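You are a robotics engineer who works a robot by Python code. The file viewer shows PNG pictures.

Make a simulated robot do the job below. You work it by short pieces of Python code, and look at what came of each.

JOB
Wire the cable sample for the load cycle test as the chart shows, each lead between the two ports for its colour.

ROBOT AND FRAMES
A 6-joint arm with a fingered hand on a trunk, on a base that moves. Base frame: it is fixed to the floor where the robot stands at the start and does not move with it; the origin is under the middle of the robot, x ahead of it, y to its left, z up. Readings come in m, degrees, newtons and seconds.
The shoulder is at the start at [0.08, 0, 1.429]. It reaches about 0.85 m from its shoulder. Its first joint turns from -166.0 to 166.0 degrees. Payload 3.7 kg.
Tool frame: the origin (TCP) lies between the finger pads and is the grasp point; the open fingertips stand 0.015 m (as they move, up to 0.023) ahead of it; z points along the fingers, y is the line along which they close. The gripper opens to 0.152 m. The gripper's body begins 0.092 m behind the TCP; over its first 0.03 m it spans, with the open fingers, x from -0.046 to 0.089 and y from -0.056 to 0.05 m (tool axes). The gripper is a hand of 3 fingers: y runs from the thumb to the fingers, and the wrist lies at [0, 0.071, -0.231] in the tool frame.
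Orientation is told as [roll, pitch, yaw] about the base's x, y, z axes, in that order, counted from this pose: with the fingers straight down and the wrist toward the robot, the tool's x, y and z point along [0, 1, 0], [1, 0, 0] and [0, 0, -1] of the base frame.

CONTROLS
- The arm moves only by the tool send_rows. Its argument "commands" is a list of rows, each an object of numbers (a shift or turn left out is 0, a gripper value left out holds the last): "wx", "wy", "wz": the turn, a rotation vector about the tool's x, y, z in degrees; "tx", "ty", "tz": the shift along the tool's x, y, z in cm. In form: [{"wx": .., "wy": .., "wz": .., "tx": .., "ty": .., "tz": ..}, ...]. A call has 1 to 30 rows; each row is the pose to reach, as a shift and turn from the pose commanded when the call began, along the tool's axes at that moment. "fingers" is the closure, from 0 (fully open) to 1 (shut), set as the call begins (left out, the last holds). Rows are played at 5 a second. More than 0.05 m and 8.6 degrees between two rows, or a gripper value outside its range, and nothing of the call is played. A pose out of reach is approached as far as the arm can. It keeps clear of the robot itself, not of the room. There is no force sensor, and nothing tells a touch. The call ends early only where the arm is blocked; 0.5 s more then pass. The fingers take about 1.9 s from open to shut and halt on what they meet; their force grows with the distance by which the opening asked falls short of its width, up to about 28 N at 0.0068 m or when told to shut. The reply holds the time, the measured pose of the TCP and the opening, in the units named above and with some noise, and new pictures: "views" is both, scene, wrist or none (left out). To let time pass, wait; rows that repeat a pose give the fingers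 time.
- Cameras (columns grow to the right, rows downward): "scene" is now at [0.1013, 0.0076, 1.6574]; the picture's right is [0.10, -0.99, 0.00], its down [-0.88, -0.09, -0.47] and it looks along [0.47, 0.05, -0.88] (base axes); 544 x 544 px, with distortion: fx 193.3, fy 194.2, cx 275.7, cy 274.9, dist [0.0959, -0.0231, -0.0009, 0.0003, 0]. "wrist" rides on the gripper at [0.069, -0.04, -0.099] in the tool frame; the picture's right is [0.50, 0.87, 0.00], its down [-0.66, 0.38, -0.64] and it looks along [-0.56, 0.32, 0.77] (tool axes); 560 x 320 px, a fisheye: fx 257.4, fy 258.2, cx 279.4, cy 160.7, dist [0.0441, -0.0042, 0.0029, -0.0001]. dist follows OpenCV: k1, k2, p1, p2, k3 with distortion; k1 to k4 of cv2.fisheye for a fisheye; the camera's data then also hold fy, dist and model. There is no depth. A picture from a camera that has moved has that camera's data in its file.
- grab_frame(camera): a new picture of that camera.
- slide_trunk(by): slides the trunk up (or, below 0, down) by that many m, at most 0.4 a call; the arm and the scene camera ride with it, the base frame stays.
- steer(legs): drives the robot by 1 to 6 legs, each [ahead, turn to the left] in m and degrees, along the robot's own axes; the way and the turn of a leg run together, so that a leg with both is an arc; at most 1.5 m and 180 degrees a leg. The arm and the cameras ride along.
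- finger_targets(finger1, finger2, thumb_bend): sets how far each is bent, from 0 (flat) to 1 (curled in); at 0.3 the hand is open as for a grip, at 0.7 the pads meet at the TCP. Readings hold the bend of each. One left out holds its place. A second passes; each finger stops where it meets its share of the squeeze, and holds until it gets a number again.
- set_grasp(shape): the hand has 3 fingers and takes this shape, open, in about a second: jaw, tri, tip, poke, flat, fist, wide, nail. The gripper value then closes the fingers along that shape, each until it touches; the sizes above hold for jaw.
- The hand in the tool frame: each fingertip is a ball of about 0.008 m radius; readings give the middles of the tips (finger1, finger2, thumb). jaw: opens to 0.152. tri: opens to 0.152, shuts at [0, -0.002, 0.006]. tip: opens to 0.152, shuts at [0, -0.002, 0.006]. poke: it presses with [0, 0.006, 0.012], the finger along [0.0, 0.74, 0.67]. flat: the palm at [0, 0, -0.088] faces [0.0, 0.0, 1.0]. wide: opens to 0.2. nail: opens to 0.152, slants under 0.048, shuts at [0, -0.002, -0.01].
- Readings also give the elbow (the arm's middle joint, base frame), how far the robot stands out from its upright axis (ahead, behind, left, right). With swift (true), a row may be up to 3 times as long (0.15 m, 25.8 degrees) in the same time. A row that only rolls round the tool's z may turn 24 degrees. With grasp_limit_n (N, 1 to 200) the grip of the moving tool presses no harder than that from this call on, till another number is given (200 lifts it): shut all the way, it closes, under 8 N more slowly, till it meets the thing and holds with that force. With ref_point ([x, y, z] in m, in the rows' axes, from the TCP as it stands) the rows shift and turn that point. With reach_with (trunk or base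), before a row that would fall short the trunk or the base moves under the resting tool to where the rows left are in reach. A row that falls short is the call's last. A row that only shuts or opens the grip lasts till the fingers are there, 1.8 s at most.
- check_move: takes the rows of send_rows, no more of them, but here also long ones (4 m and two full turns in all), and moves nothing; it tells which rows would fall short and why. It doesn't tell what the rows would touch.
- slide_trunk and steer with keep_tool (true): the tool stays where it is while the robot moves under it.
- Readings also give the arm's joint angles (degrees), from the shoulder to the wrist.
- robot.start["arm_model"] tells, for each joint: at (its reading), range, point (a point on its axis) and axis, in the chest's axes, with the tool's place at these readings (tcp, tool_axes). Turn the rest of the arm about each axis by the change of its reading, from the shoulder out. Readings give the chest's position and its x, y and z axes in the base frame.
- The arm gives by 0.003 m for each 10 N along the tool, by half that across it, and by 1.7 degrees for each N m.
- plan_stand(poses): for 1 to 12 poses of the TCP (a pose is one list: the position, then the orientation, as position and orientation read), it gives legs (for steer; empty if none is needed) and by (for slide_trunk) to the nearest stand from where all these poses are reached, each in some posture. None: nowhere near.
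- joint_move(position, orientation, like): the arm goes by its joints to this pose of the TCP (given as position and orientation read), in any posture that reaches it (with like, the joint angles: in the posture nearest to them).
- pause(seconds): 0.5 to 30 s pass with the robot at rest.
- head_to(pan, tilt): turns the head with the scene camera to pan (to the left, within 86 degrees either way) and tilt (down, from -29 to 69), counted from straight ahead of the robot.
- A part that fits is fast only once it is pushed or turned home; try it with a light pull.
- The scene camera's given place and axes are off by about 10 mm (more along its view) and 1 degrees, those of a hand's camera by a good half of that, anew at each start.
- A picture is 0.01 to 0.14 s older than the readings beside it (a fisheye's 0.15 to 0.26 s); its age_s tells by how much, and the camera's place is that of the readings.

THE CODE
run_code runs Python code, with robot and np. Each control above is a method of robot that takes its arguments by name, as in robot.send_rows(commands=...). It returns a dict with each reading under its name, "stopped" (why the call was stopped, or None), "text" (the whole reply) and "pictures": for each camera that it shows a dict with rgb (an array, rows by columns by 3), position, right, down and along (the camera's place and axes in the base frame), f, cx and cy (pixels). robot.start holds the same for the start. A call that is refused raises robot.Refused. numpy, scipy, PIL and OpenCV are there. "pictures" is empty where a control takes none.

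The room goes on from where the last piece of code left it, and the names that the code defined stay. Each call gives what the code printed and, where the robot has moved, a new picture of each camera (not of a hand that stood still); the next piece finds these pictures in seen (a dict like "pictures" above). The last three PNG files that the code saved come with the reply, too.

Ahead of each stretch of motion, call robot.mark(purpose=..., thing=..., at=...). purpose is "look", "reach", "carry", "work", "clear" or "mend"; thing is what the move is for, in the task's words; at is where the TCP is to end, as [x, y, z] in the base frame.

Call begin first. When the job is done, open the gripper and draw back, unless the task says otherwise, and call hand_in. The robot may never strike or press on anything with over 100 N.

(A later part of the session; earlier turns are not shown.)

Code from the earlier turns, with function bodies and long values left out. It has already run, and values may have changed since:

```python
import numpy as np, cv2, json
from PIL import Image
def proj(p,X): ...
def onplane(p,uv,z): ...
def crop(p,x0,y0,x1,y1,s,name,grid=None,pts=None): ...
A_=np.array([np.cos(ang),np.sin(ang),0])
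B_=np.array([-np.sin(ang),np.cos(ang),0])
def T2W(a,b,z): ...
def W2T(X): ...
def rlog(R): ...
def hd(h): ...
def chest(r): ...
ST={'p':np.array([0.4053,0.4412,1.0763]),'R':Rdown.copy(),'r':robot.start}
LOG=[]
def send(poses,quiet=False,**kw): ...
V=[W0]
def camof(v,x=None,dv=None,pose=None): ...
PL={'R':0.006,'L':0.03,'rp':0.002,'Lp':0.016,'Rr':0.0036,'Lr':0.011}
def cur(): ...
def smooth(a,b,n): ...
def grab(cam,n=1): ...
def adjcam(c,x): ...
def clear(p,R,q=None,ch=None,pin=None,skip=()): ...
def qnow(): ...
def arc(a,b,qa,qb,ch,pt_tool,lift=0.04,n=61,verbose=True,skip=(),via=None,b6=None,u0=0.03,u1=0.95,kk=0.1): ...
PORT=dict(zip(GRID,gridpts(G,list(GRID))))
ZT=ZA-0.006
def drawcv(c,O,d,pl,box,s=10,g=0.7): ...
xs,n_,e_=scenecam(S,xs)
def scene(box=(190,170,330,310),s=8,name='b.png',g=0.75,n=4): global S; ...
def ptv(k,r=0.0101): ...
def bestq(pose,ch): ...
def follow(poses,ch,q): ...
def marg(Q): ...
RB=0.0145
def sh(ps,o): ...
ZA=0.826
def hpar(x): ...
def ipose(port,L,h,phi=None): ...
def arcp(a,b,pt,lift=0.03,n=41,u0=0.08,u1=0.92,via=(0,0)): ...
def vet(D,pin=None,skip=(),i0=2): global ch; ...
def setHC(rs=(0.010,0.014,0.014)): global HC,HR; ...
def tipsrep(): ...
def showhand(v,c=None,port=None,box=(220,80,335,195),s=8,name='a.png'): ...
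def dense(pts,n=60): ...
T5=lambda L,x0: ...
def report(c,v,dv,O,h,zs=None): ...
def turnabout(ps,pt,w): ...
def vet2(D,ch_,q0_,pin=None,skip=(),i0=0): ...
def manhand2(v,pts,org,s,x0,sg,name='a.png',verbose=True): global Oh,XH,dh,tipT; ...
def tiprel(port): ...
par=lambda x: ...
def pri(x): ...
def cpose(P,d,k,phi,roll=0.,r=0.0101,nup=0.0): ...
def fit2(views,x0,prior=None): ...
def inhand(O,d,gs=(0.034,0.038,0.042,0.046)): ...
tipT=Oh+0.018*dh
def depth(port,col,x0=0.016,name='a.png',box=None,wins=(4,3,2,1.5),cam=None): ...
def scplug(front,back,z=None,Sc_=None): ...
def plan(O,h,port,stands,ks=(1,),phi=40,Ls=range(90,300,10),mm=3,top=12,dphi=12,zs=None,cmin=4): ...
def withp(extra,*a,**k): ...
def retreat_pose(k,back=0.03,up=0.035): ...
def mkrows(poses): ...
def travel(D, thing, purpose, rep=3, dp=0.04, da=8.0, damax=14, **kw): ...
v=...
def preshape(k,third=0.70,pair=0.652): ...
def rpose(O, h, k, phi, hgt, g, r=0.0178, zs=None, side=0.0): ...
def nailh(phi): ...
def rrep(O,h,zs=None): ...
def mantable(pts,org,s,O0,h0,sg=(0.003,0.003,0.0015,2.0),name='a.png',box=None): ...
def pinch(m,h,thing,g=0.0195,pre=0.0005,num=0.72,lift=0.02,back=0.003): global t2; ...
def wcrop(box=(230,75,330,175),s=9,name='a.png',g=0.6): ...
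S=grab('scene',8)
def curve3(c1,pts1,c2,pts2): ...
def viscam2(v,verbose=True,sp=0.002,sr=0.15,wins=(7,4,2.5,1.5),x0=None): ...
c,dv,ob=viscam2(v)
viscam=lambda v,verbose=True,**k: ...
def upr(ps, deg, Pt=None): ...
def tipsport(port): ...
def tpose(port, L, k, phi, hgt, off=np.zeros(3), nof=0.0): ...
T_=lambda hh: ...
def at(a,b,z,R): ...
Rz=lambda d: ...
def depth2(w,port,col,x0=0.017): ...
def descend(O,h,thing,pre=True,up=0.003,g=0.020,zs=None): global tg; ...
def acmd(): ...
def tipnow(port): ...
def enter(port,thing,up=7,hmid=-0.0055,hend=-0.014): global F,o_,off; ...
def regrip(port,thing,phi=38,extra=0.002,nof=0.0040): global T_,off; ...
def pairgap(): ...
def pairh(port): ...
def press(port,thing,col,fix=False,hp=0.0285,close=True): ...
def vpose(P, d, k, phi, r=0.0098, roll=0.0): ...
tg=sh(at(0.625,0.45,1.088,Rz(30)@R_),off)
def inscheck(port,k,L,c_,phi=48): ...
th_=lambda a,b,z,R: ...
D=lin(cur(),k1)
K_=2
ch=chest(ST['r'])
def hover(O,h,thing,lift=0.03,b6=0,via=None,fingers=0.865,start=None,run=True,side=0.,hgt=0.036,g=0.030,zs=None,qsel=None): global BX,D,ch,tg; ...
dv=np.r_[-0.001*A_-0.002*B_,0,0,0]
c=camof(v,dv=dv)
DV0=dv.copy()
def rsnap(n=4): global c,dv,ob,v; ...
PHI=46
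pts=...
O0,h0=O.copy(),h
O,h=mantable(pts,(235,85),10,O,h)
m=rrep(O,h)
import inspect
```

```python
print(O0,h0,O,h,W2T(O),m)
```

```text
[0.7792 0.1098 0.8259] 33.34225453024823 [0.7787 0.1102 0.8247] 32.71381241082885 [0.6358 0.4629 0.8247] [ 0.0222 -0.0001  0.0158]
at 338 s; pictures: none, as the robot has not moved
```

```python
print(nailh(PHI))
m[2]-=0.0005
pinch(m,h,'brown lead second plug',back=0.006)
wcrop((235,85,325,175),10,'a.png',0.6)
```

```text
0.012145372088982207
t 338.4 stopped None tcp [0.6235 0.4555 0.8408] err mm [-0.8 -1.9 -1.1] rot [ 0.1 -0.2 -0.1] q [-2.0, 15.1, 0.0, 85.3, -20.2, -66.5, -75.3] w 0.0161 bend [0.65, 0.7, 0.65] chz 1.3391
tips [[15.8, 9.1, 6.3], [-8.3, 4.7, 6.3], [-0.5, -18.1, 6.2]] gap 31.7
t 339.4 stopped None tcp [0.6223 0.4561 0.8416] err mm [-1.9 -1.4 -0.3] rot [ 0.1 -0.2 -0.1] q [-2.0, 15.1, 0.0, 85.6, -20.2, -66.7, -75.4] w 0.0059 bend [0.66, 0.7, 0.7] chz 1.3384
tips r,z [(0.0142, 0.0083), (0.0095, 0.0063), (0.0103, 0.0083)]
tips [[12.0, 7.5, 8.3], [-8.3, 4.7, 6.3], [-0.3, -10.3, 8.3]] gap 21.6
t 340.5 stopped None tcp [0.617  0.4525 0.86  ] err mm [-2.2 -1.7 -1.9] rot [ 0.2 -0.1 -0.1] q [-1.6, 14.4, 0.0, 90.6, -19.4, -70.8, -77.4] w 0.0059 bend [0.66, 0.7, 0.7] chz 1.3384
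tips [[12.0, 7.5, 8.3], [-8.3, 4.7, 6.3], [-0.3, -10.3, 8.3]] gap 21.6
no ports
at 341 s; pictures: scene, wrist, a.png
```

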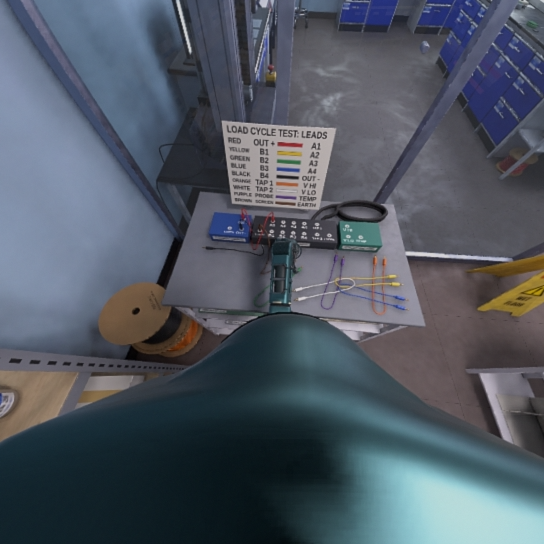

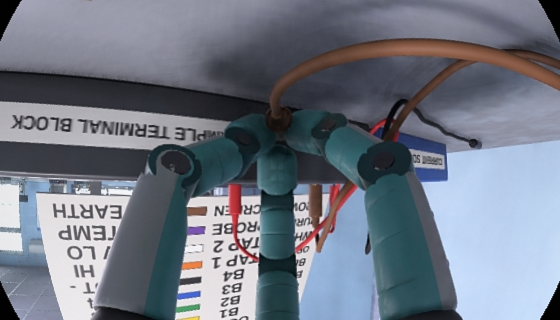

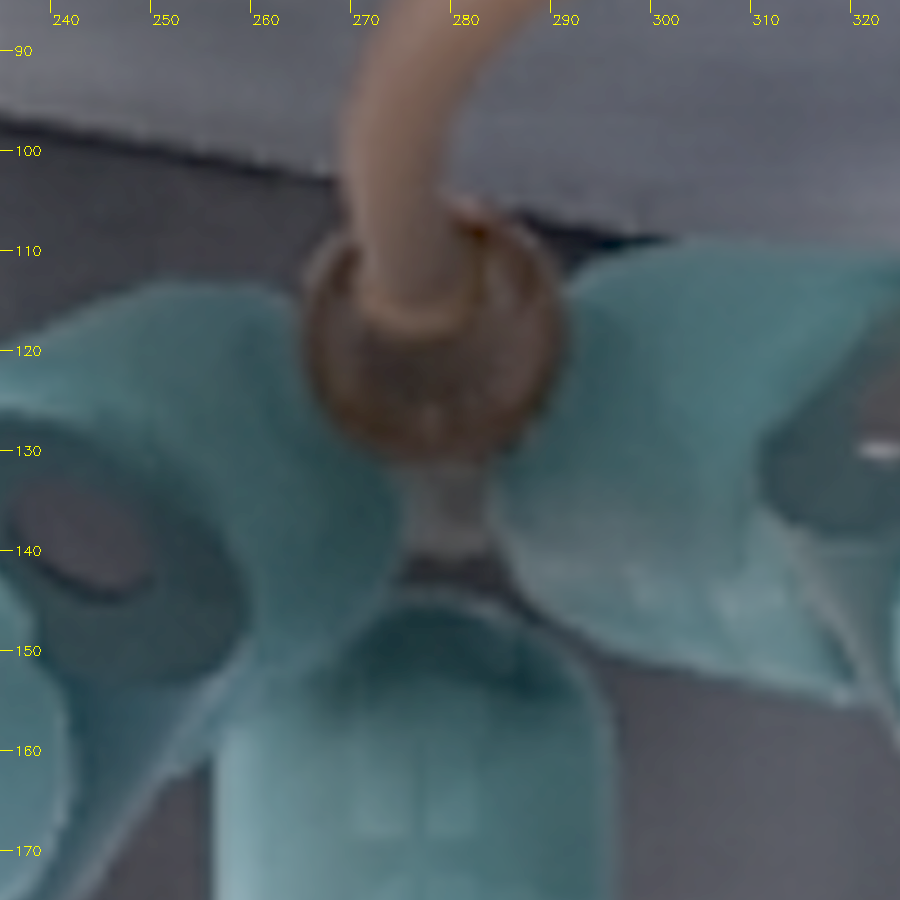

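```python
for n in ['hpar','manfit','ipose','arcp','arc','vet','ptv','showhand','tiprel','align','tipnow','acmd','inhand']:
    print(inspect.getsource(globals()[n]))
pts=dict(back=[(303,335),(567,335),(435,463),(340,430),(525,425),(345,238),(530,238),(460,204)],front=[(440,560),(405,553),(478,553)])
manhand2(v,pts,(235,85),10,(0,-0.005,0.018,0,0),(0.001,0.0015,0.003,0.003,0.003))
scene((190,190,320,320),7,'b.png',8,0.8)
```

```text
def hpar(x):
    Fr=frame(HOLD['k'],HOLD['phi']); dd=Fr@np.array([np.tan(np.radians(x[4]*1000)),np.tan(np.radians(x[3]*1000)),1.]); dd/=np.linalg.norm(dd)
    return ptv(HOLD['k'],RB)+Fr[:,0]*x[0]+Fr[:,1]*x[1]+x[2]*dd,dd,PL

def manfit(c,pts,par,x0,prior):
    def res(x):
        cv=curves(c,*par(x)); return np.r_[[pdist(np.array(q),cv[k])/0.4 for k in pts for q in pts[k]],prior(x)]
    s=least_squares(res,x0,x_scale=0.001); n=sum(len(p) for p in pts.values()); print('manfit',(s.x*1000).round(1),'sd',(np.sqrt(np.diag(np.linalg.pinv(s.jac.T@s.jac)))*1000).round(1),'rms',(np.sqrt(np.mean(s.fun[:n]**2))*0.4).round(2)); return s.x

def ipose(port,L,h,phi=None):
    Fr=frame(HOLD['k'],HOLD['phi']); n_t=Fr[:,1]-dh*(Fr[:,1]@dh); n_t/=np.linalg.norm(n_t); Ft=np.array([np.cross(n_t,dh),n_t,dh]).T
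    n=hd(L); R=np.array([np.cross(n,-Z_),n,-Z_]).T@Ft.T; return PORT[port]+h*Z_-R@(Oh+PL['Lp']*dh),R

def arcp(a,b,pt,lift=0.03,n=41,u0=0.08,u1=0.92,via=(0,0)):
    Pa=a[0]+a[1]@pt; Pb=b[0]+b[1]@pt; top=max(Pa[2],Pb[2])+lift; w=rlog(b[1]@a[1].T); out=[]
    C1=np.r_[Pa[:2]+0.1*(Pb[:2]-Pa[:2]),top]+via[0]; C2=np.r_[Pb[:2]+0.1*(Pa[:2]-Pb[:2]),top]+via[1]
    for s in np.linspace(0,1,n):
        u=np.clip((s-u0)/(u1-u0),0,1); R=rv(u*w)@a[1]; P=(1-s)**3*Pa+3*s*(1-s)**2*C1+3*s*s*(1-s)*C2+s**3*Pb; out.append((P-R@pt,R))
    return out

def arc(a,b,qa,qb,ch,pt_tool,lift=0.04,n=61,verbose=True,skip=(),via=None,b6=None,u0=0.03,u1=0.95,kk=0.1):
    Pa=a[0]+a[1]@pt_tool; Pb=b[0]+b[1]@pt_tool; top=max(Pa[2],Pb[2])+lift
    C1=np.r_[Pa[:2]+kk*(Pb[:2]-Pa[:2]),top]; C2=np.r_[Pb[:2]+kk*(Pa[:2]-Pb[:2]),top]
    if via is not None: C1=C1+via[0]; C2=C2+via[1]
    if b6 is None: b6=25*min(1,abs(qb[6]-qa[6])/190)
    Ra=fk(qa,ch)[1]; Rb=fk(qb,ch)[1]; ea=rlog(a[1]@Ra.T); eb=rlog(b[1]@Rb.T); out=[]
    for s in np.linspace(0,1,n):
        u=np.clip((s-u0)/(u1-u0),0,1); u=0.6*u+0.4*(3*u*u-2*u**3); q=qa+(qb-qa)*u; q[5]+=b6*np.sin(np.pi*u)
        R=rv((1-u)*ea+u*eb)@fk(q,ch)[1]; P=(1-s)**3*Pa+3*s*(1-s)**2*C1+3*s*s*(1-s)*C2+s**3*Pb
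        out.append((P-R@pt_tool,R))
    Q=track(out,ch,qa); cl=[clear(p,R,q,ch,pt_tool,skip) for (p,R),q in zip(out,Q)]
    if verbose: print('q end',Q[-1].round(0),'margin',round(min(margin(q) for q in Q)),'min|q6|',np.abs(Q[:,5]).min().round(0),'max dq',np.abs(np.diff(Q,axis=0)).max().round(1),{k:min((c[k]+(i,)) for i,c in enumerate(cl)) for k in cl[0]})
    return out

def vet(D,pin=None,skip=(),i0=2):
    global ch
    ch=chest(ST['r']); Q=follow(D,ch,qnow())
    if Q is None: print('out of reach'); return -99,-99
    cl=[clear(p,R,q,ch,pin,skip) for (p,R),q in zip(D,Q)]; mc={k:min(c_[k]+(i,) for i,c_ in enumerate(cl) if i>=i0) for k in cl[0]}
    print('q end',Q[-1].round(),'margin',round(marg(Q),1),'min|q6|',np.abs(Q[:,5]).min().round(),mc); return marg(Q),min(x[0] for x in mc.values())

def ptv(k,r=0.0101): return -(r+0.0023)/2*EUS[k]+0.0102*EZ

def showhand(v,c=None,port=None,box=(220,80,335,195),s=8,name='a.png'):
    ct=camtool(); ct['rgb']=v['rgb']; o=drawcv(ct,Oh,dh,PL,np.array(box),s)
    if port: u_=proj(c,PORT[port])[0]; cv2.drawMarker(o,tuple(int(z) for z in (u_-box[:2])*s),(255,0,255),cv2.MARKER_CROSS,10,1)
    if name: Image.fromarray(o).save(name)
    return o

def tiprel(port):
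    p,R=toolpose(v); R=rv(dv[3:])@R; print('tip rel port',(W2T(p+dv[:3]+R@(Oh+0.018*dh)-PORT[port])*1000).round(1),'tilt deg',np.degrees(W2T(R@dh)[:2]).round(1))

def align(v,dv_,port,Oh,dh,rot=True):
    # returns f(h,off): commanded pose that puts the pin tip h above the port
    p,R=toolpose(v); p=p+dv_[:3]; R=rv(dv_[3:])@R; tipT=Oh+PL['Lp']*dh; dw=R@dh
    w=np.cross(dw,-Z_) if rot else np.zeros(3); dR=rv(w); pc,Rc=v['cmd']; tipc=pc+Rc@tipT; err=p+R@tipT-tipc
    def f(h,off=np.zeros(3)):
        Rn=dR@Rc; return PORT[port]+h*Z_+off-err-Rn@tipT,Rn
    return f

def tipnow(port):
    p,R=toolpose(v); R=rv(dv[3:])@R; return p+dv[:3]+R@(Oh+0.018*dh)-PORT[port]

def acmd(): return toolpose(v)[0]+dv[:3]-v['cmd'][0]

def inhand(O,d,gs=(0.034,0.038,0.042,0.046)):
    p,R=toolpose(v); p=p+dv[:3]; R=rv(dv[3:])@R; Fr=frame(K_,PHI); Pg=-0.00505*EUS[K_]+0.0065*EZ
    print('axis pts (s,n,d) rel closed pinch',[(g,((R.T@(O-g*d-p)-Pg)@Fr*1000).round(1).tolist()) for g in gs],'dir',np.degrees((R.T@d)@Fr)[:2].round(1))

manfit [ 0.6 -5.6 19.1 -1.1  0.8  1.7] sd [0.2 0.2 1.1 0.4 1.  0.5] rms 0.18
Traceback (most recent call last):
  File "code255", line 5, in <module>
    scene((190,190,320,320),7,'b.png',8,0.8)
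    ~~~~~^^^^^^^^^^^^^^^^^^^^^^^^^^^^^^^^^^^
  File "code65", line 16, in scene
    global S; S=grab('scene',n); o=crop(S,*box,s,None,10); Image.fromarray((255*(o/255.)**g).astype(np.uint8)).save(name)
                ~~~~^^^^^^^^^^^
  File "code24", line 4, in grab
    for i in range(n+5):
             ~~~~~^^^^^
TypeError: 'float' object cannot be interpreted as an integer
at 341 s; pictures: a.png
```

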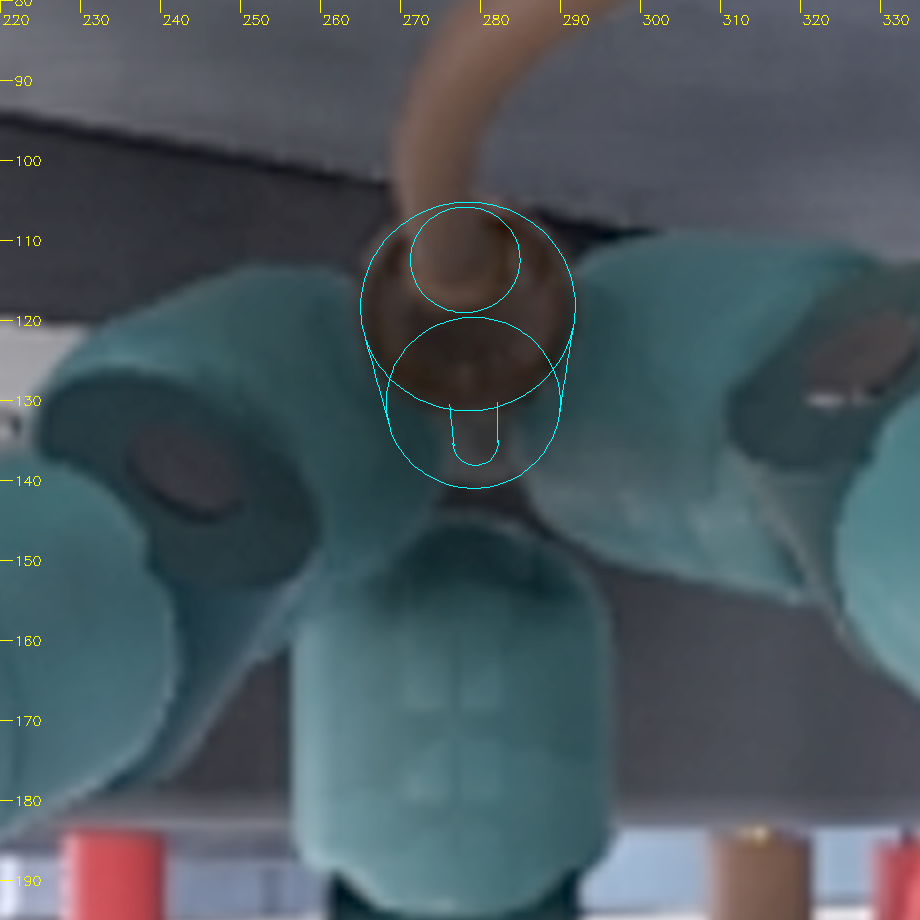

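```python
scene((190,190,320,320),7,'b.png',n=8,g=0.8)
print({k:W2T(p).round(3).tolist() for k,p in PORT.items()})
```

```text
{'SCREEN': [0.696, 0.543, 0.873], 'B1': [0.696, 0.488, 0.873], 'B2': [0.697, 0.438, 0.873], 'B3': [0.698, 0.388, 0.873], 'B4': [0.698, 0.338, 0.873], 'TAP2': [0.699, 0.278, 0.873], 'PROBE': [0.7, 0.223, 0.873], 'VLO': [0.701, 0.138, 0.873], 'TEMP': [0.702, 0.083, 0.873], 'A1': [0.756, 0.489, 0.873], 'A2': [0.757, 0.439, 0.873], 'A3': [0.758, 0.389, 0.873], 'A4': [0.758, 0.339, 0.873], 'TAP1': [0.759, 0.279, 0.873], 'VHI': [0.761, 0.139, 0.873], 'OUT-': [0.694, 0.628, 0.873], 'EARTH': [0.694, 0.683, 0.873], 'OUT+': [0.754, 0.629, 0.873]}
at 341 s; pictures: b.png
```

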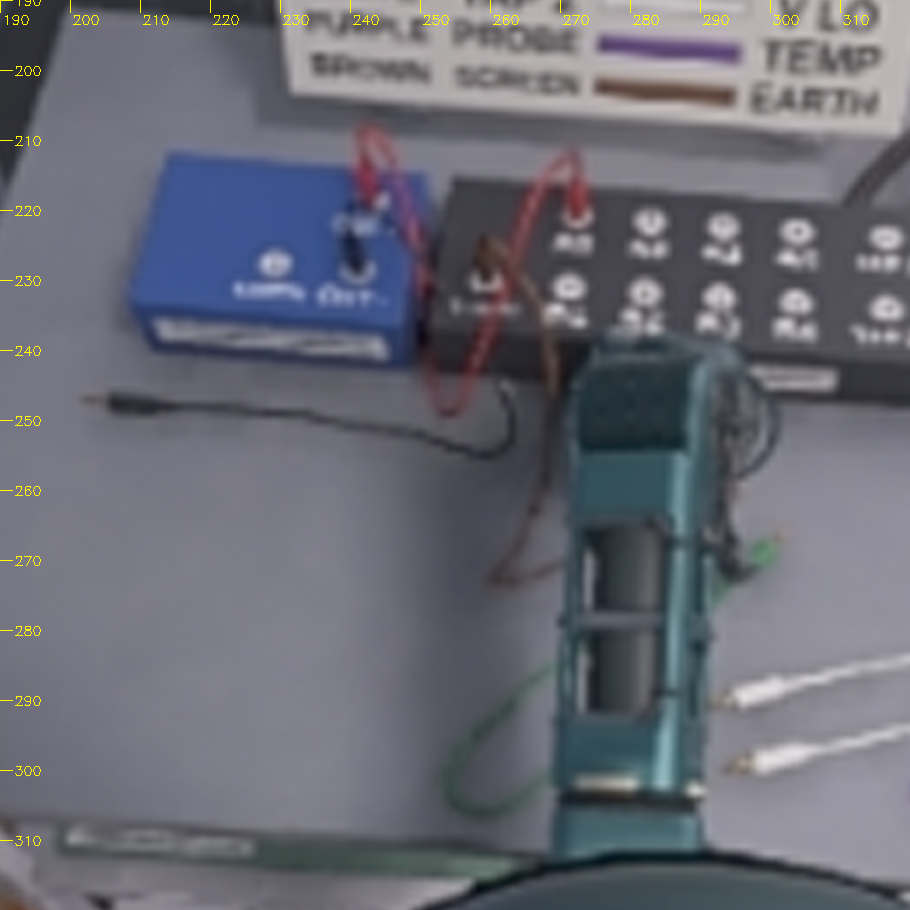

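```python
ch=chest(ST['r']); port='EARTH'
for L in (130,140,147,155): print(L,inscheck(port,2,L,ch))
LL=147; off=np.array([-0.0015,-0.0015,0.0])
print(acmd())
b=sh(ipose(port,LL,0.014),-acmd()*0)
D=arcp(cur(),b,ptv(K_,RB),lift=0.055,via=(-0.04*A_,-0.035*A_+0.02*B_)); vet(D,pin=tipT)
print(np.array([W2T(p+R@tipT) for p,R in D[::4]]).round(3))
print(np.degrees(np.linalg.norm(rlog(b[1]@cur()[1].T))))
```

```text
130 None
140 None
147 (15, [-40, 42, 0, 44, 110, 38, 35], 19)
155 (18, [-37, 35, 0, 56, 124, 32, 17], 2)
[-0.0034 -0.0034 -0.0002]
q end [ -39.   41.    0.   48.  -62.  -39. -151.] margin 14.6 min|q6| 39.0 {'table': (38, 0, 2), 'box': (2, 24, 2), 'chart': (112, 14, 40), 'plugs': (34, 0, 40)}
[[0.65  0.476 0.842]
 [0.642 0.489 0.877]
 [0.636 0.512 0.9  ]
 [0.633 0.54  0.915]
 [0.634 0.57  0.925]
 [0.639 0.6   0.928]
 [0.646 0.628 0.927]
 [0.656 0.651 0.922]
 [0.667 0.668 0.913]
 [0.681 0.677 0.902]
 [0.694 0.683 0.887]]
133.4668160162899
at 341 s; pictures: none, as the robot has not moved
```

```python
b=sh(ipose(port,LL,0.014),np.array([0.001,0.001,0]))
D=arcp(cur(),b,ptv(K_,RB),lift=0.085,via=(-0.085*A_-0.01*B_,-0.045*A_+0.03*B_)); m_,c_=vet(D,pin=tipT)
print(np.array([W2T(p+R@tipT) for p,R in D[::4]]).round(3))
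if m_>5 and c_>3 and travel(D,'brown lead second plug','carry',dp=0.028,da=7.5,rep=4):
    tipsrep(); rsnap(6); showhand(v,c,port,box=(235,85,325,175),s=10); tiprel(port); print(dv,ob)
```

```text
q end [ -39.   40.    0.   49.  -62.  -39. -151.] margin 12.6 min|q6| 39.0 {'table': (42, 0, 2), 'box': (8, 24, 2), 'chart': (112, 14, 40), 'plugs': (32, 0, 40)}
[[0.65  0.476 0.842]
 [0.631 0.487 0.885]
 [0.618 0.509 0.914]
 [0.611 0.538 0.934]
 [0.612 0.568 0.946]
 [0.618 0.599 0.951]
 [0.628 0.628 0.948]
 [0.642 0.652 0.94 ]
 [0.659 0.67  0.927]
 [0.677 0.678 0.91 ]
 [0.693 0.681 0.887]]
t 345.6 stopped None tcp [0.6762 0.6923 0.9227] err mm [-1.6  0.3 -2.8] rot [ 0.2 -0.2  0. ] q [-39.4, 40.1, 0.0, 48.9, -62.5, -39.3, -150.7] w 0.0055 bend [0.67, 0.7, 0.7] chz 1.3384
tips [[12.0, 7.5, 8.3], [-8.3, 4.7, 6.3], [-0.3, -10.3, 8.3]] gap 21.6
rings {'SCREEN': 18, 'B1': 18, 'B2': 20, 'B3': 9, 'OUT-': 26, 'OUT+': 24} dv [-1.8  0.1  0.1] [ 0.15 -0.11 -0.  ] med 0.12 actual-cmd [-2.8  0.8  0.1]
tip rel port [-3.1 -0.4 14.1] tilt deg [0.2 0.2]
[-0.0015  0.0009  0.0001  0.0026 -0.002  -0.0001] {'SCREEN': 18, 'B1': 18, 'B2': 20, 'B3': 9, 'OUT-': 26, 'OUT+': 24}
at 349 s; pictures: scene, wrist, a.png
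```

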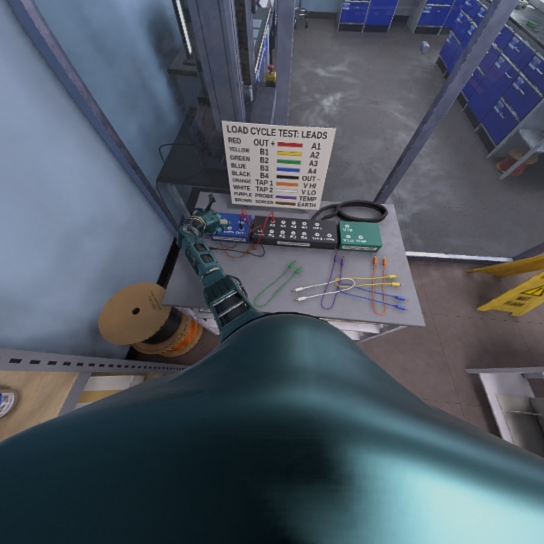

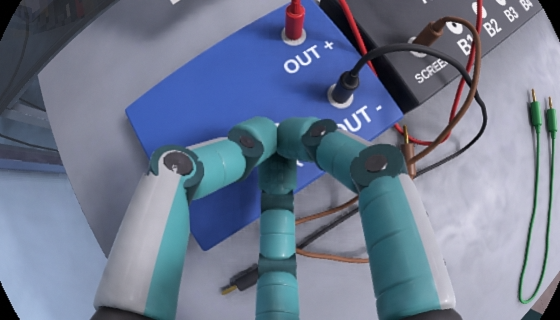

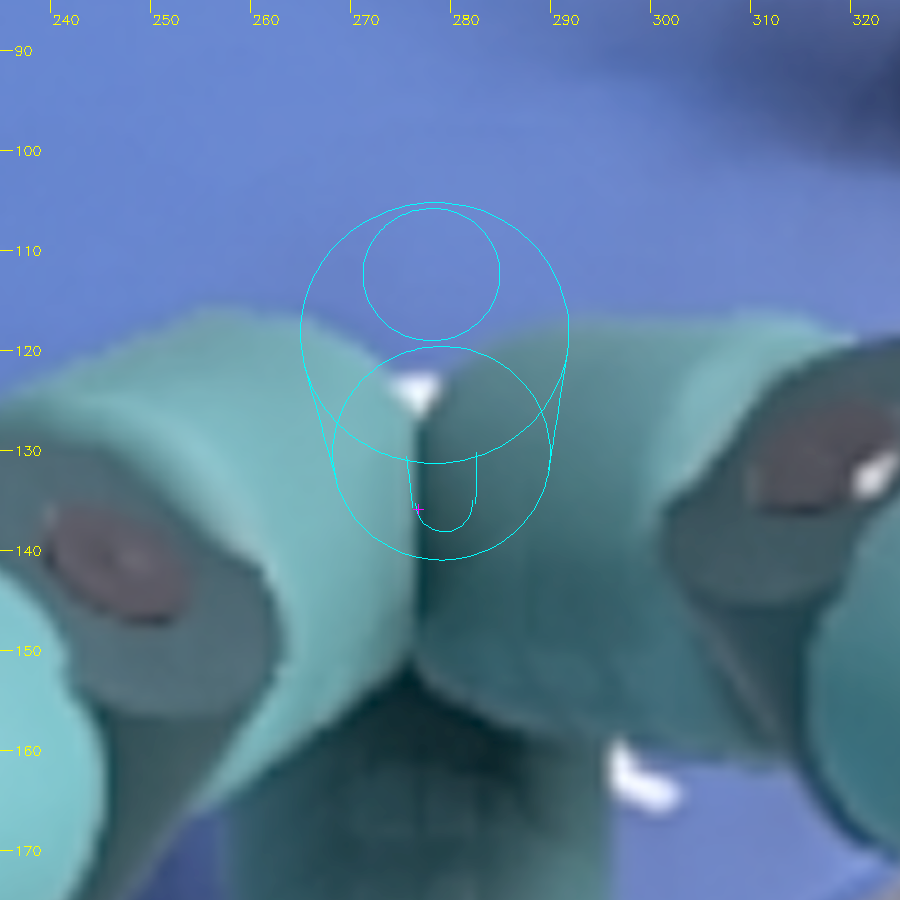

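```python
r=robot.grab_frame(camera='wrist'); print(r.keys() if isinstance(r,dict) else r)
rsnap(8); wcrop((290,0,510,290),4,'a.png',0.7); wcrop((375,105,445,195),11,'c.png',0.7)
scene((190,190,320,320),7,'b.png',n=8,g=0.8)
```

```text
dict_keys(['stopped', 'text', 'taken', 'pictures'])
rings {'SCREEN': 18, 'B1': 18, 'B2': 20, 'B3': 9, 'OUT-': 26, 'OUT+': 24} dv [-1.8  0.1  0.1] [ 0.15 -0.11 -0.  ] med 0.12 actual-cmd [-2.8  0.8  0.1]
at 349 s; pictures: a.png, c.png, b.png
```

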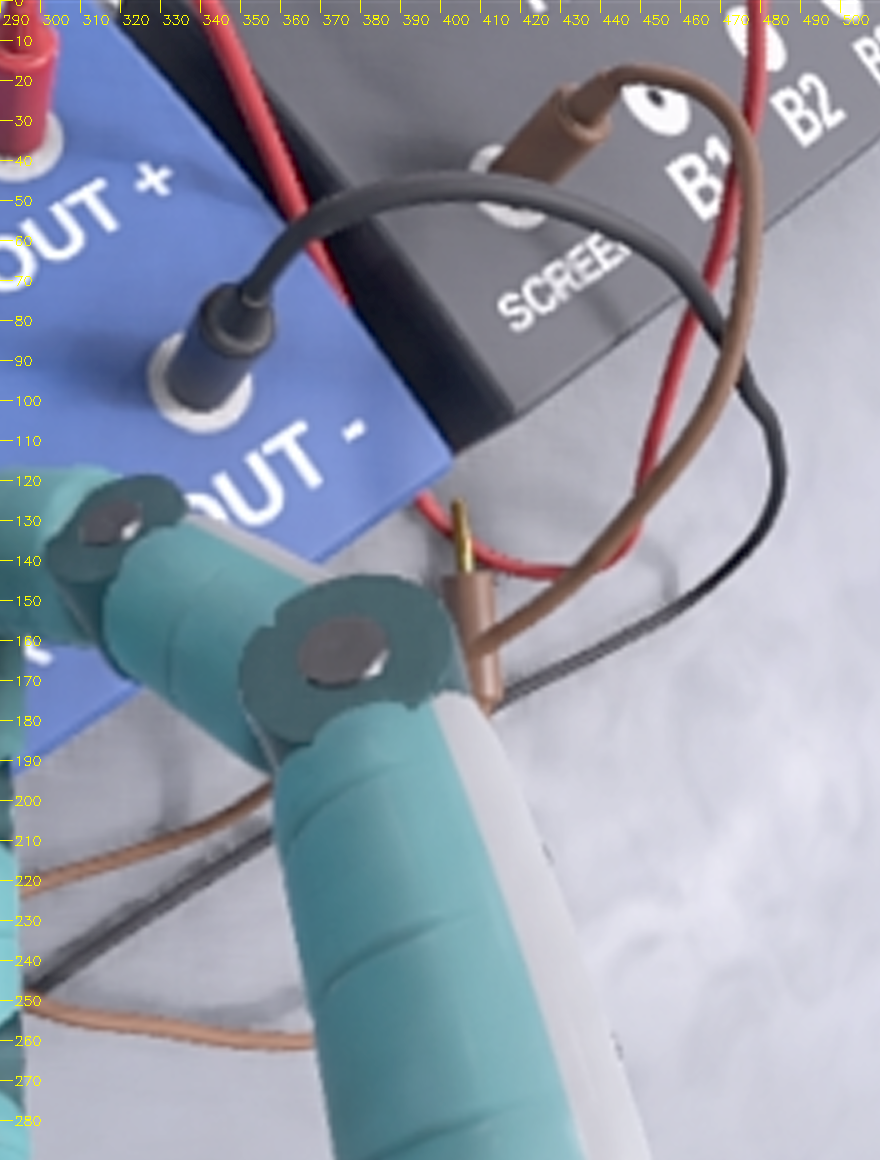

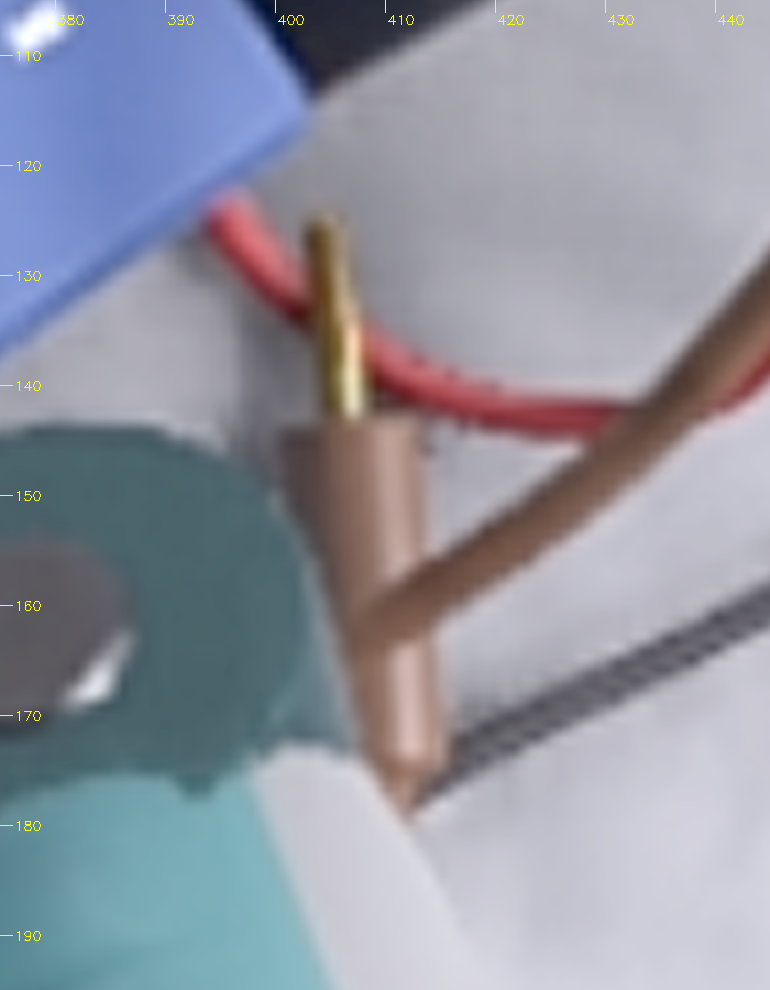

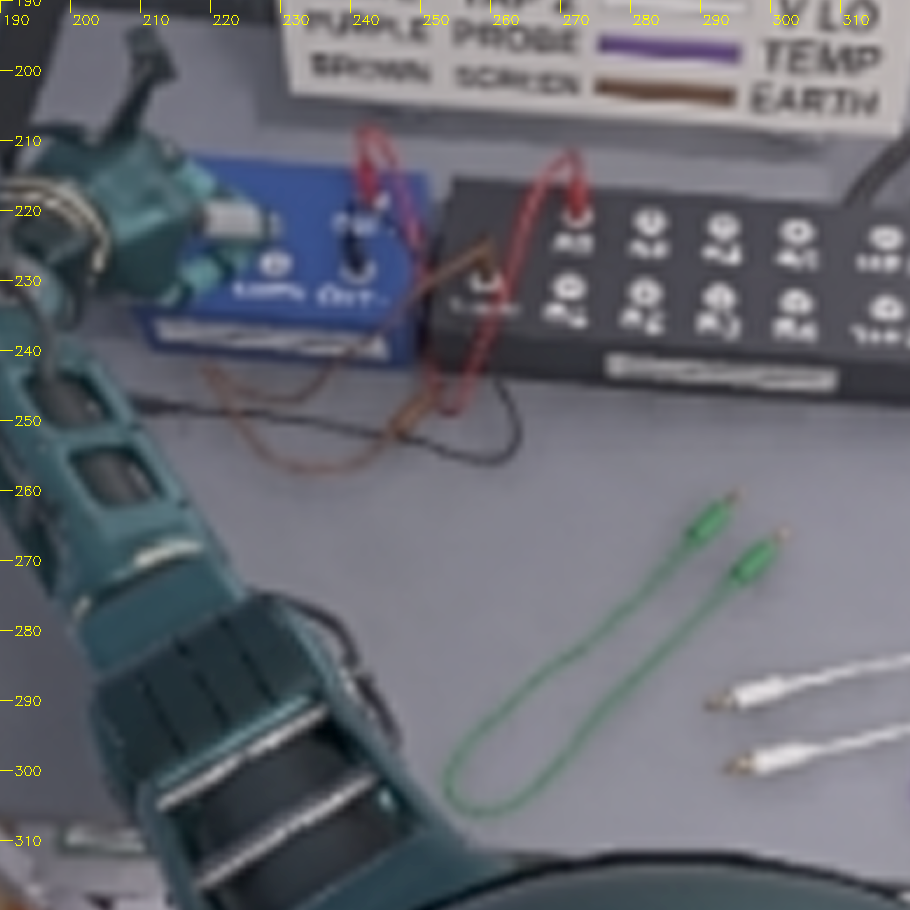

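```python
import linecache,re
print(LOG[-1].keys())
prev=None
for e in LOG:
    t=np.array(e['fingertips']); g=[np.linalg.norm(t[1]-t[2]),np.linalg.norm(t[0]-t[2]),np.linalg.norm(t[0]-t[1])]
    rr=np.hypot(t[:,0],t[:,1])
    if rr.max()<0.0150 and e.get('time',e.get('t',0))>150:
        print(round(e.get('time',e.get('t',0)),1),(rr*1000).round(1).tolist(),(t[:,2]*1000).round(1).tolist(),(np.array(g)*1000).round(1).tolist(),np.round(W2T(np.array(e['position'])),3).tolist())
```

```text
dict_keys(['stopped', 'text', 'time', 'position', 'orientation', 'grip_width', 'shape', 'bend', 'fingertips', 'joint angles', 'elbow', "joints allow a turn about the tool's z of", 'trunk travel left (down, up)', 'robot x, y, heading', 'stands out', 'chest position', 'chest axes', 'head pan, tilt'])
150.7 [4.6, 13.2, 13.0] [1.7, 5.2, 4.8] [22.4, 15.7, 16.9] [0.578, 0.458, 0.838]
152.9 [9.2, 14.1, 13.0] [4.6, 5.5, 5.9] [23.3, 19.5, 20.5] [0.579, 0.456, 0.86]
157.1 [13.3, 14.1, 13.9] [5.8, 5.5, 6.2] [24.3, 23.8, 23.5] [0.749, 0.473, 0.918]
165.0 [2.8, 11.3, 13.3] [0.4, 3.7, 3.9] [21.2, 15.1, 13.7] [0.611, 0.479, 0.84]
166.7 [2.2, 11.7, 12.0] [1.2, 4.8, 4.9] [20.5, 13.7, 13.4] [0.609, 0.48, 0.859]
171.2 [9.7, 9.3, 9.8] [6.1, 6.1, 5.9] [16.9, 16.9, 16.2] [0.751, 0.473, 0.923]
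179.1 [3.9, 13.5, 14.6] [2.1, 5.5, 6.2] [24.4, 17.0, 16.5] [0.712, 0.514, 0.898]
180.4 [13.7, 10.9, 9.8] [5.9, 6.3, 5.7] [18.2, 20.2, 21.4] [0.711, 0.515, 0.899]
184.5 [2.7, 14.1, 12.5] [1.2, 6.2, 6.6] [22.9, 15.0, 16.5] [0.713, 0.513, 0.894]
185.8 [12.7, 10.8, 12.5] [5.8, 6.3, 6.6] [20.3, 21.9, 20.3] [0.711, 0.512, 0.91]
191.5 [8.5, 9.8, 9.7] [3.0, 4.6, 4.7] [17.2, 15.7, 15.7] [0.716, 0.533, 0.893]
192.7 [7.7, 8.2, 8.6] [3.8, 5.7, 5.6] [14.3, 14.3, 14.1] [0.716, 0.533, 0.893]
194.0 [7.7, 8.9, 8.6] [3.8, 5.7, 5.6] [15.4, 14.3, 14.3] [0.716, 0.532, 0.911]
201.2 [8.5, 10.6, 14.0] [5.9, 7.4, 9.8] [20.8, 19.9, 17.3] [0.722, 0.514, 0.896]
202.5 [8.5, 10.6, 14.0] [5.9, 7.4, 9.8] [20.8, 19.9, 17.3] [0.722, 0.512, 0.915]
206.0 [8.5, 10.0, 14.0] [5.9, 7.0, 9.8] [21.0, 19.9, 16.3] [0.747, 0.467, 0.928]
208.0 [10.8, 4.7, 8.5] [8.1, 5.7, 8.1] [11.5, 17.2, 14.0] [0.747, 0.475, 0.921]
244.4 [13.2, 8.0, 11.5] [8.3, 6.3, 8.1] [17.2, 21.0, 18.8] [0.571, 0.638, 0.842]
245.5 [13.2, 8.0, 11.5] [8.3, 6.3, 8.1] [17.2, 21.0, 18.8] [0.574, 0.637, 0.862]
249.8 [12.1, 8.0, 11.5] [7.6, 6.3, 8.1] [17.2, 20.7, 17.2] [0.686, 0.558, 0.925]
251.3 [12.1, 8.0, 11.5] [7.6, 6.3, 8.1] [17.2, 20.7, 17.2] [0.686, 0.558, 0.907]
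252.3 [11.1, 8.0, 11.5] [7.1, 6.3, 8.1] [17.2, 19.9, 16.2] [0.684, 0.557, 0.901]
253.6 [11.1, 8.0, 11.1] [7.1, 6.3, 8.4] [16.9, 19.6, 16.2] [0.686, 0.556, 0.9]
255.2 [9.0, 8.0, 9.1] [5.6, 6.3, 6.8] [15.1, 15.4, 14.8] [0.684, 0.559, 0.893]
283.4 [11.3, 9.1, 12.8] [7.9, 5.3, 8.6] [19.4, 20.9, 17.9] [0.614, 0.723, 0.841]
284.5 [10.6, 9.1, 12.8] [7.1, 5.3, 8.6] [19.4, 20.0, 17.4] [0.609, 0.722, 0.861]
289.8 [10.6, 9.1, 12.8] [7.1, 5.3, 8.6] [19.4, 20.0, 17.4] [0.679, 0.638, 0.922]
291.3 [10.6, 9.1, 12.8] [7.1, 5.3, 8.6] [19.4, 20.0, 17.4] [0.682, 0.639, 0.906]
292.4 [10.6, 9.1, 12.8] [7.1, 5.3, 8.6] [19.4, 20.0, 17.4] [0.683, 0.639, 0.9]
292.9 [10.6, 9.1, 12.8] [7.1, 5.3, 8.6] [19.4, 20.0, 17.4] [0.683, 0.639, 0.898]
339.4 [14.2, 9.5, 10.3] [8.3, 6.3, 8.3] [17.1, 21.6, 20.6] [0.622, 0.456, 0.842]
340.5 [14.2, 9.5, 10.3] [8.3, 6.3, 8.3] [17.1, 21.6, 20.6] [0.617, 0.453, 0.86]
345.6 [14.2, 9.5, 10.3] [8.3, 6.3, 8.3] [17.1, 21.6, 20.6] [0.676, 0.692, 0.923]
at 349 s; pictures: none, as the robot has not moved
```

```python
r=robot.pause(seconds=0.5); ST['r']=r; print(r['fingertips'],r['bend'],r['grip_width'],r['time']); tipsrep()
print(r['text'])
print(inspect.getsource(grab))
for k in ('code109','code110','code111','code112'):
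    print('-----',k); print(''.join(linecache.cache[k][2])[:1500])
```

```text
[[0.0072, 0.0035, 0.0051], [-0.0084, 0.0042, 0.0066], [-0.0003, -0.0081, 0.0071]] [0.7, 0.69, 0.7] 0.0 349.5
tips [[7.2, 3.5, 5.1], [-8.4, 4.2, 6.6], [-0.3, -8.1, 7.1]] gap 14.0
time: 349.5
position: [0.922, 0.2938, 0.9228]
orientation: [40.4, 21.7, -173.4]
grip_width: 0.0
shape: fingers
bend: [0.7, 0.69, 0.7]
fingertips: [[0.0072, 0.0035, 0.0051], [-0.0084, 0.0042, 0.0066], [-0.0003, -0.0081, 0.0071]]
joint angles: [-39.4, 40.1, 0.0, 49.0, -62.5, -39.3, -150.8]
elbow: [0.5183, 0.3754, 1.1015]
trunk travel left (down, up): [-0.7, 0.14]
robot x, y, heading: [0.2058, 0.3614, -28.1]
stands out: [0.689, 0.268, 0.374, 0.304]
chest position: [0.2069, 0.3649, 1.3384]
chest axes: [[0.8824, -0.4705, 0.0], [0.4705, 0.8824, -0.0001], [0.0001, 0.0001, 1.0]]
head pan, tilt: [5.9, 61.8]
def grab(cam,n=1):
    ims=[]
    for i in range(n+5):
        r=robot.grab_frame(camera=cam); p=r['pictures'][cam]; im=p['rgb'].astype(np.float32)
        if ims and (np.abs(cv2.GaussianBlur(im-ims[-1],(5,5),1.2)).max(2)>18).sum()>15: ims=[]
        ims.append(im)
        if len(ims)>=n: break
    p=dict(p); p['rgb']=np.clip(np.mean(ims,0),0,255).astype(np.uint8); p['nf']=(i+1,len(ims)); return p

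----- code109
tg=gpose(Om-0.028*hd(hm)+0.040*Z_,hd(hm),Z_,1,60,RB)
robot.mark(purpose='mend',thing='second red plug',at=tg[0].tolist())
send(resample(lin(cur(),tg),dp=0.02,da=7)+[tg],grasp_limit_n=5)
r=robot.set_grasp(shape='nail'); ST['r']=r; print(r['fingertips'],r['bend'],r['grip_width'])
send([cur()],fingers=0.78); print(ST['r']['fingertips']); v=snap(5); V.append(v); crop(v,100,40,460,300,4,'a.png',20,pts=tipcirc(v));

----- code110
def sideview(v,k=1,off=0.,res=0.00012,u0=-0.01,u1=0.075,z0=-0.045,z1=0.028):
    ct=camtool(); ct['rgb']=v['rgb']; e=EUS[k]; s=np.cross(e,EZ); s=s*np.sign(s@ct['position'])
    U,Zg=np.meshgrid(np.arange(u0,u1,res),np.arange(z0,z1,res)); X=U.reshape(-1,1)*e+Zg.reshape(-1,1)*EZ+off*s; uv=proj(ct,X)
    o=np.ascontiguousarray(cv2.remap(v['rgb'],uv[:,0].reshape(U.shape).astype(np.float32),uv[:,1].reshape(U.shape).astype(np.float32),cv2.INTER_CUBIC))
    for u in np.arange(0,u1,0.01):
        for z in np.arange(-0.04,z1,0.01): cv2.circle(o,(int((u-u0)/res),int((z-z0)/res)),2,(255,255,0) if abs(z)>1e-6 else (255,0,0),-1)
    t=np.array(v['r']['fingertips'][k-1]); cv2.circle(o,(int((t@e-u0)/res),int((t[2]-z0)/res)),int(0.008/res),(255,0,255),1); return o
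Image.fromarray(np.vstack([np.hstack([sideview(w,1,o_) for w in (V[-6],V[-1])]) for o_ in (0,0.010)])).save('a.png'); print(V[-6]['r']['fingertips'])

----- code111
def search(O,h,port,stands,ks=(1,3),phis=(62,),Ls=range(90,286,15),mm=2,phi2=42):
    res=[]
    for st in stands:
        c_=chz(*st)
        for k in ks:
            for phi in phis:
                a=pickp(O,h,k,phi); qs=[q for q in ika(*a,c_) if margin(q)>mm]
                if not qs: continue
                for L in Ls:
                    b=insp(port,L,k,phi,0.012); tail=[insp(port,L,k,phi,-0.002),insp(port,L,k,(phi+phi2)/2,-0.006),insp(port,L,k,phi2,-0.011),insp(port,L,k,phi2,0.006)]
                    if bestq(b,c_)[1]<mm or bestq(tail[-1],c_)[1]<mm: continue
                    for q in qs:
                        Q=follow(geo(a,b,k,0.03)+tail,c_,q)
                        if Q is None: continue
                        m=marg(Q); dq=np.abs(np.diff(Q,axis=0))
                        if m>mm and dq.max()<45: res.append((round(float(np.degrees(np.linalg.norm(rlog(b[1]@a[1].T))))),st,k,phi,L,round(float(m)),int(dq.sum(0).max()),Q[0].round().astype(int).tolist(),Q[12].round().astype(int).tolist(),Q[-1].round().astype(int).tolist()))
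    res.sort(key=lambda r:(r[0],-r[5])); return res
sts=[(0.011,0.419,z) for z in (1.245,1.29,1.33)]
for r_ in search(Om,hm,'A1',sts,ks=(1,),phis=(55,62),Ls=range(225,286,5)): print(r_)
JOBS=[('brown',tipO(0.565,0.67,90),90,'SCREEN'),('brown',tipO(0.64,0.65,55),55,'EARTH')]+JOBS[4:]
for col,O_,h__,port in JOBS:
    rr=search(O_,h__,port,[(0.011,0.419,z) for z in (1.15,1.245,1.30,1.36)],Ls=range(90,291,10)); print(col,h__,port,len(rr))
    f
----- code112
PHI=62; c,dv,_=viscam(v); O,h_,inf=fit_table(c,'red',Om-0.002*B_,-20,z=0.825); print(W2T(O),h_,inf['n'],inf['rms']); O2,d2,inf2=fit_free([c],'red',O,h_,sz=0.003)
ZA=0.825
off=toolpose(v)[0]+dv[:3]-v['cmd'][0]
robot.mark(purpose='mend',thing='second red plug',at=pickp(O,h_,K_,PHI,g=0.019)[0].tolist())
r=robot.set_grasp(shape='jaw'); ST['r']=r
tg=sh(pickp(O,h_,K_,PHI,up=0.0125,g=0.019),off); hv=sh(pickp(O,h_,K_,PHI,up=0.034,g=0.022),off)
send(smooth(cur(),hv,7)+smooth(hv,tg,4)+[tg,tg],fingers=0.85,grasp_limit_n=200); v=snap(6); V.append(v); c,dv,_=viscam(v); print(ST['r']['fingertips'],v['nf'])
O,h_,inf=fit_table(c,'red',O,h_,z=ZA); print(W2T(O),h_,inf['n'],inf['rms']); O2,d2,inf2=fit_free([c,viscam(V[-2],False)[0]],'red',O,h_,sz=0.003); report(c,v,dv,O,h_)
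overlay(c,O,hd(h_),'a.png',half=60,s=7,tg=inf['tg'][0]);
at 350 s; pictures: scene, wrist
```

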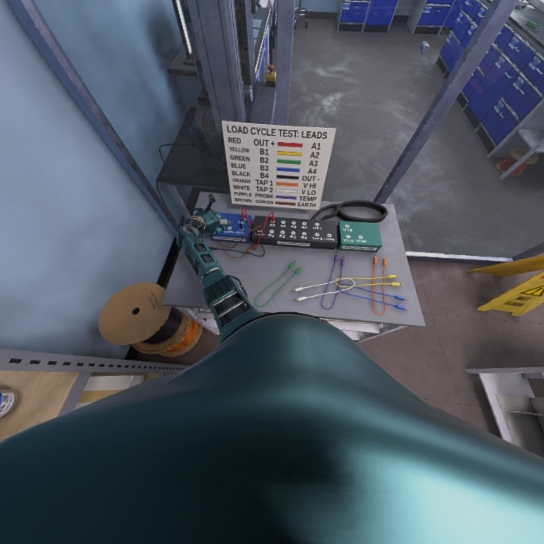

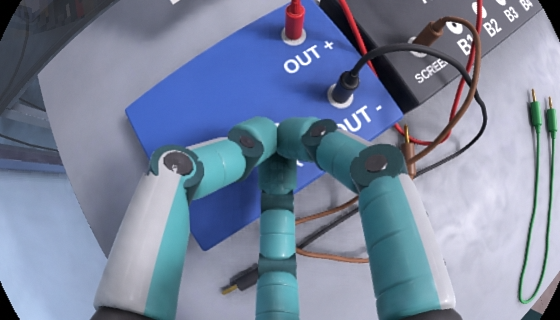

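```python
S=grab('scene',12); Sc=adjcam(S,xs)
o=crop(S,205,210,275,265,14,None,5); Image.fromarray((255*(o/255.)**0.8).astype(np.uint8)).save('b.png')
rsnap(8); wcrop((200,0,520,320),3,'a.png',0.7)
```

```text
rings {'SCREEN': 17, 'B1': 18, 'B2': 20, 'B3': 9, 'OUT-': 26, 'OUT+': 24} dv [-1.8  0.1  0.1] [ 0.14 -0.1  -0.01] med 0.12 actual-cmd [-2.8  0.8 -0. ]
at 350 s; pictures: b.png, a.png
```

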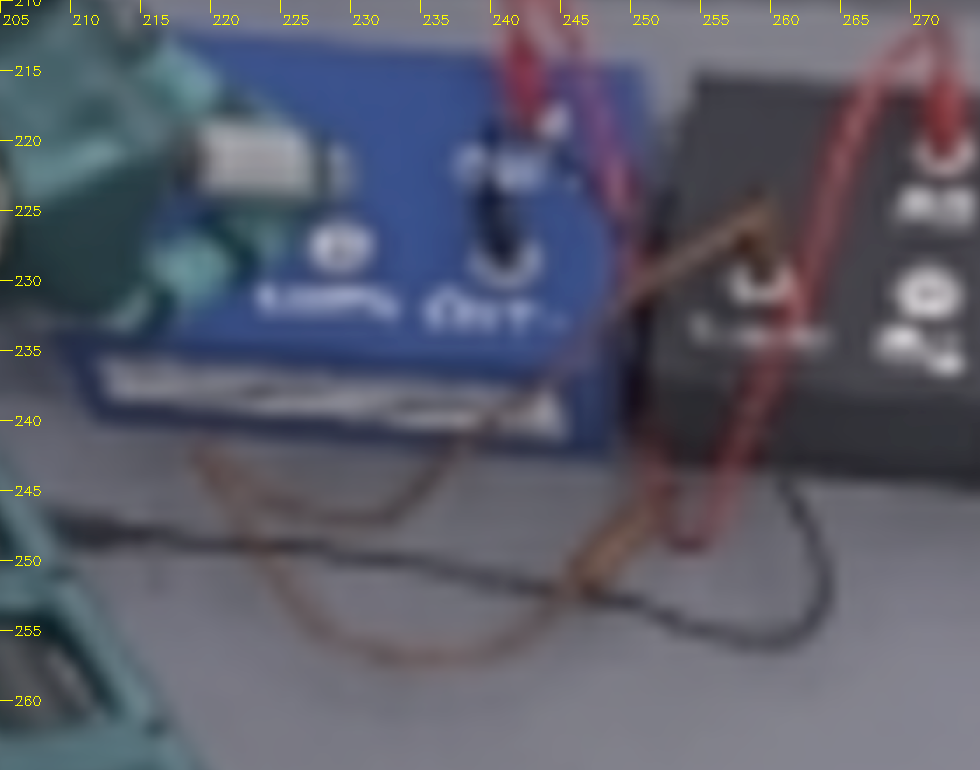

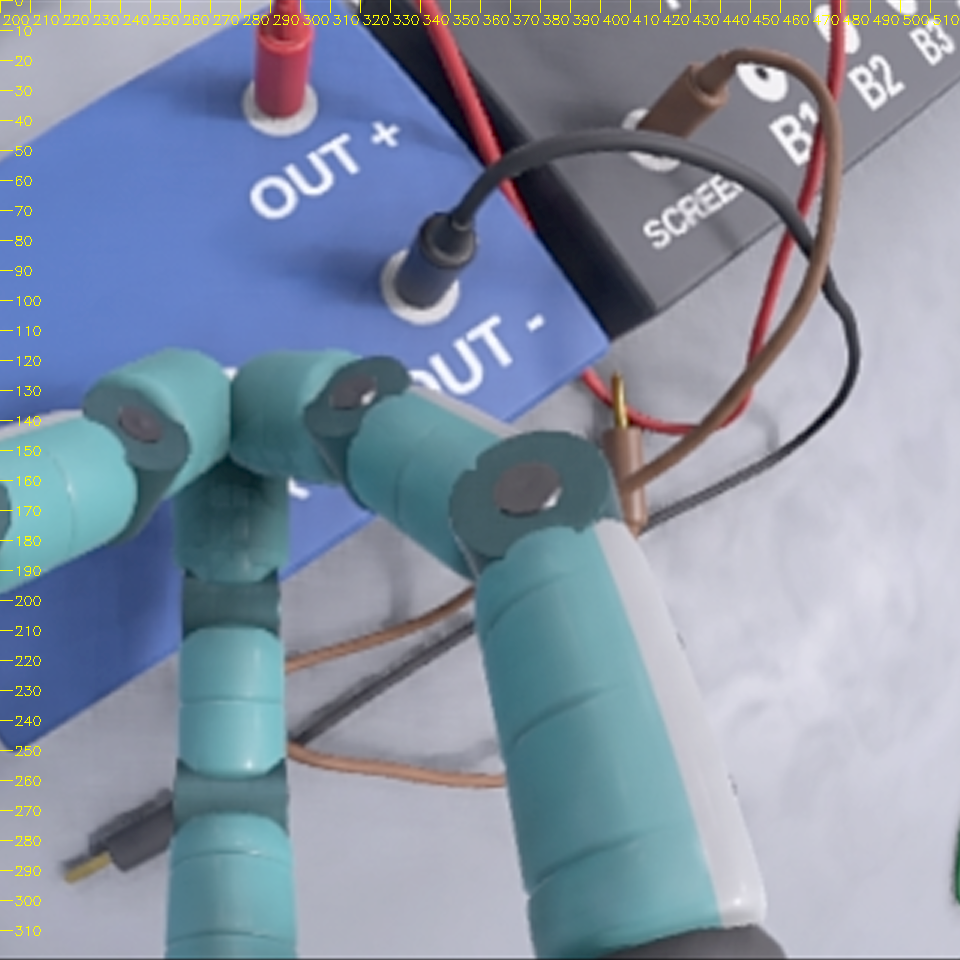

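```python
W=lambda L,org,s:[(org[0]+x/s,org[1]+y/s) for x,y in L]
wb=W([(760,57),(810,80),(833,150),(828,240),(790,325),(720,410),(630,487),(470,597),(400,630),(290,667)],(200,0),3)
sb=W([(770,215),(700,255),(630,300),(560,370),(490,420),(440,475),(390,515),(320,517),(260,505),(200,455)],(205,210),14)
print(curve3(c,wb,Sc,sb).round(3))
wb2=W([(295,748),(380,772),(500,780)],(200,0),3); sb2=W([(200,455),(240,525),(280,590),(330,640),(420,660),(500,648),(570,595)],(205,210),14)
print(curve3(c,wb2,Sc,sb2).round(3))
wr=W([(590,375),(620,415),(690,430),(740,408),(760,350),(790,260),(815,170)],(200,0),3); sr=W([(640,420),(655,490),(675,540),(710,540),(740,450),(790,340),(820,210)],(205,210),14)
print(curve3(c,wr,Sc,sr).round(3))
P=dict(side=W([(282,435),(300,510),(420,425),(450,740),(437,600)],(375,105),11),front=W([(300,426),(380,418)],(375,105),11),back=W([(430,765),(400,762)],(375,105),11),pin=W([(310,260),(323,400),(345,260),(366,400)],(375,105),11),apex=W([(324,213)],(375,105),11))
O,d_=fit2([(c,P)],np.array([0.62,0.58,0.829,-0.035,0]),prior=lambda x:np.array([(x[2]-0.829)/0.002,x[4]/0.005]))
print(W2T(O),W2T(d_)); Image.fromarray(drawcv(c,O,d_,PL,np.array([375,105,445,195]),11)).save('a.png')
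print((proj(Sc,np.array([O,O-0.028*d_]))-[205,210])*14)
print(W2T(onplane(c,np.array(W([(650,522),(760,465),(840,400),(470,628),(300,735)],(200,0),3)),ZT+0.002)).round(3))
```

```text
[[0.692 0.535 0.916 1.123]
 [0.68  0.535 0.924 0.216]
 [0.665 0.548 0.928 0.137]
 [0.65  0.564 0.926 0.029]
 [0.64  0.579 0.918 0.01 ]
 [0.632 0.595 0.902 0.051]
 [0.627 0.616 0.884 0.155]
 [0.619 0.653 0.84  0.046]
 [0.62  0.673 0.827 0.052]
 [0.627 0.706 0.817 0.11 ]]
[[0.615 0.714 0.856 0.005]
 [0.596 0.7   0.85  0.015]
 [0.569 0.673 0.839 0.07 ]]
[[0.648 0.56  0.791 0.046]
 [0.633 0.57  0.812 0.264]
 [0.62  0.566 0.839 0.036]
 [0.624 0.571 0.875 0.038]
 [0.63  0.545 0.862 0.084]
 [0.647 0.534 0.882 0.028]
 [0.663 0.526 0.901 0.086]]
[630.8 582.  829.3 -29.    1.1] sd [0.4 0.9 1.6 1.4 2.1] rms 0.44
[0.6308 0.582  0.8293] [ 0.8745 -0.4847  0.0186]
[[629.573  511.3821]
 [577.9822 569.5063]]
[[0.6   0.586 0.822]
 [0.591 0.537 0.822]
 [0.589 0.49  0.822]
 [0.607 0.654 0.822]
 [0.609 0.714 0.822]]
at 350 s; pictures: a.png
```

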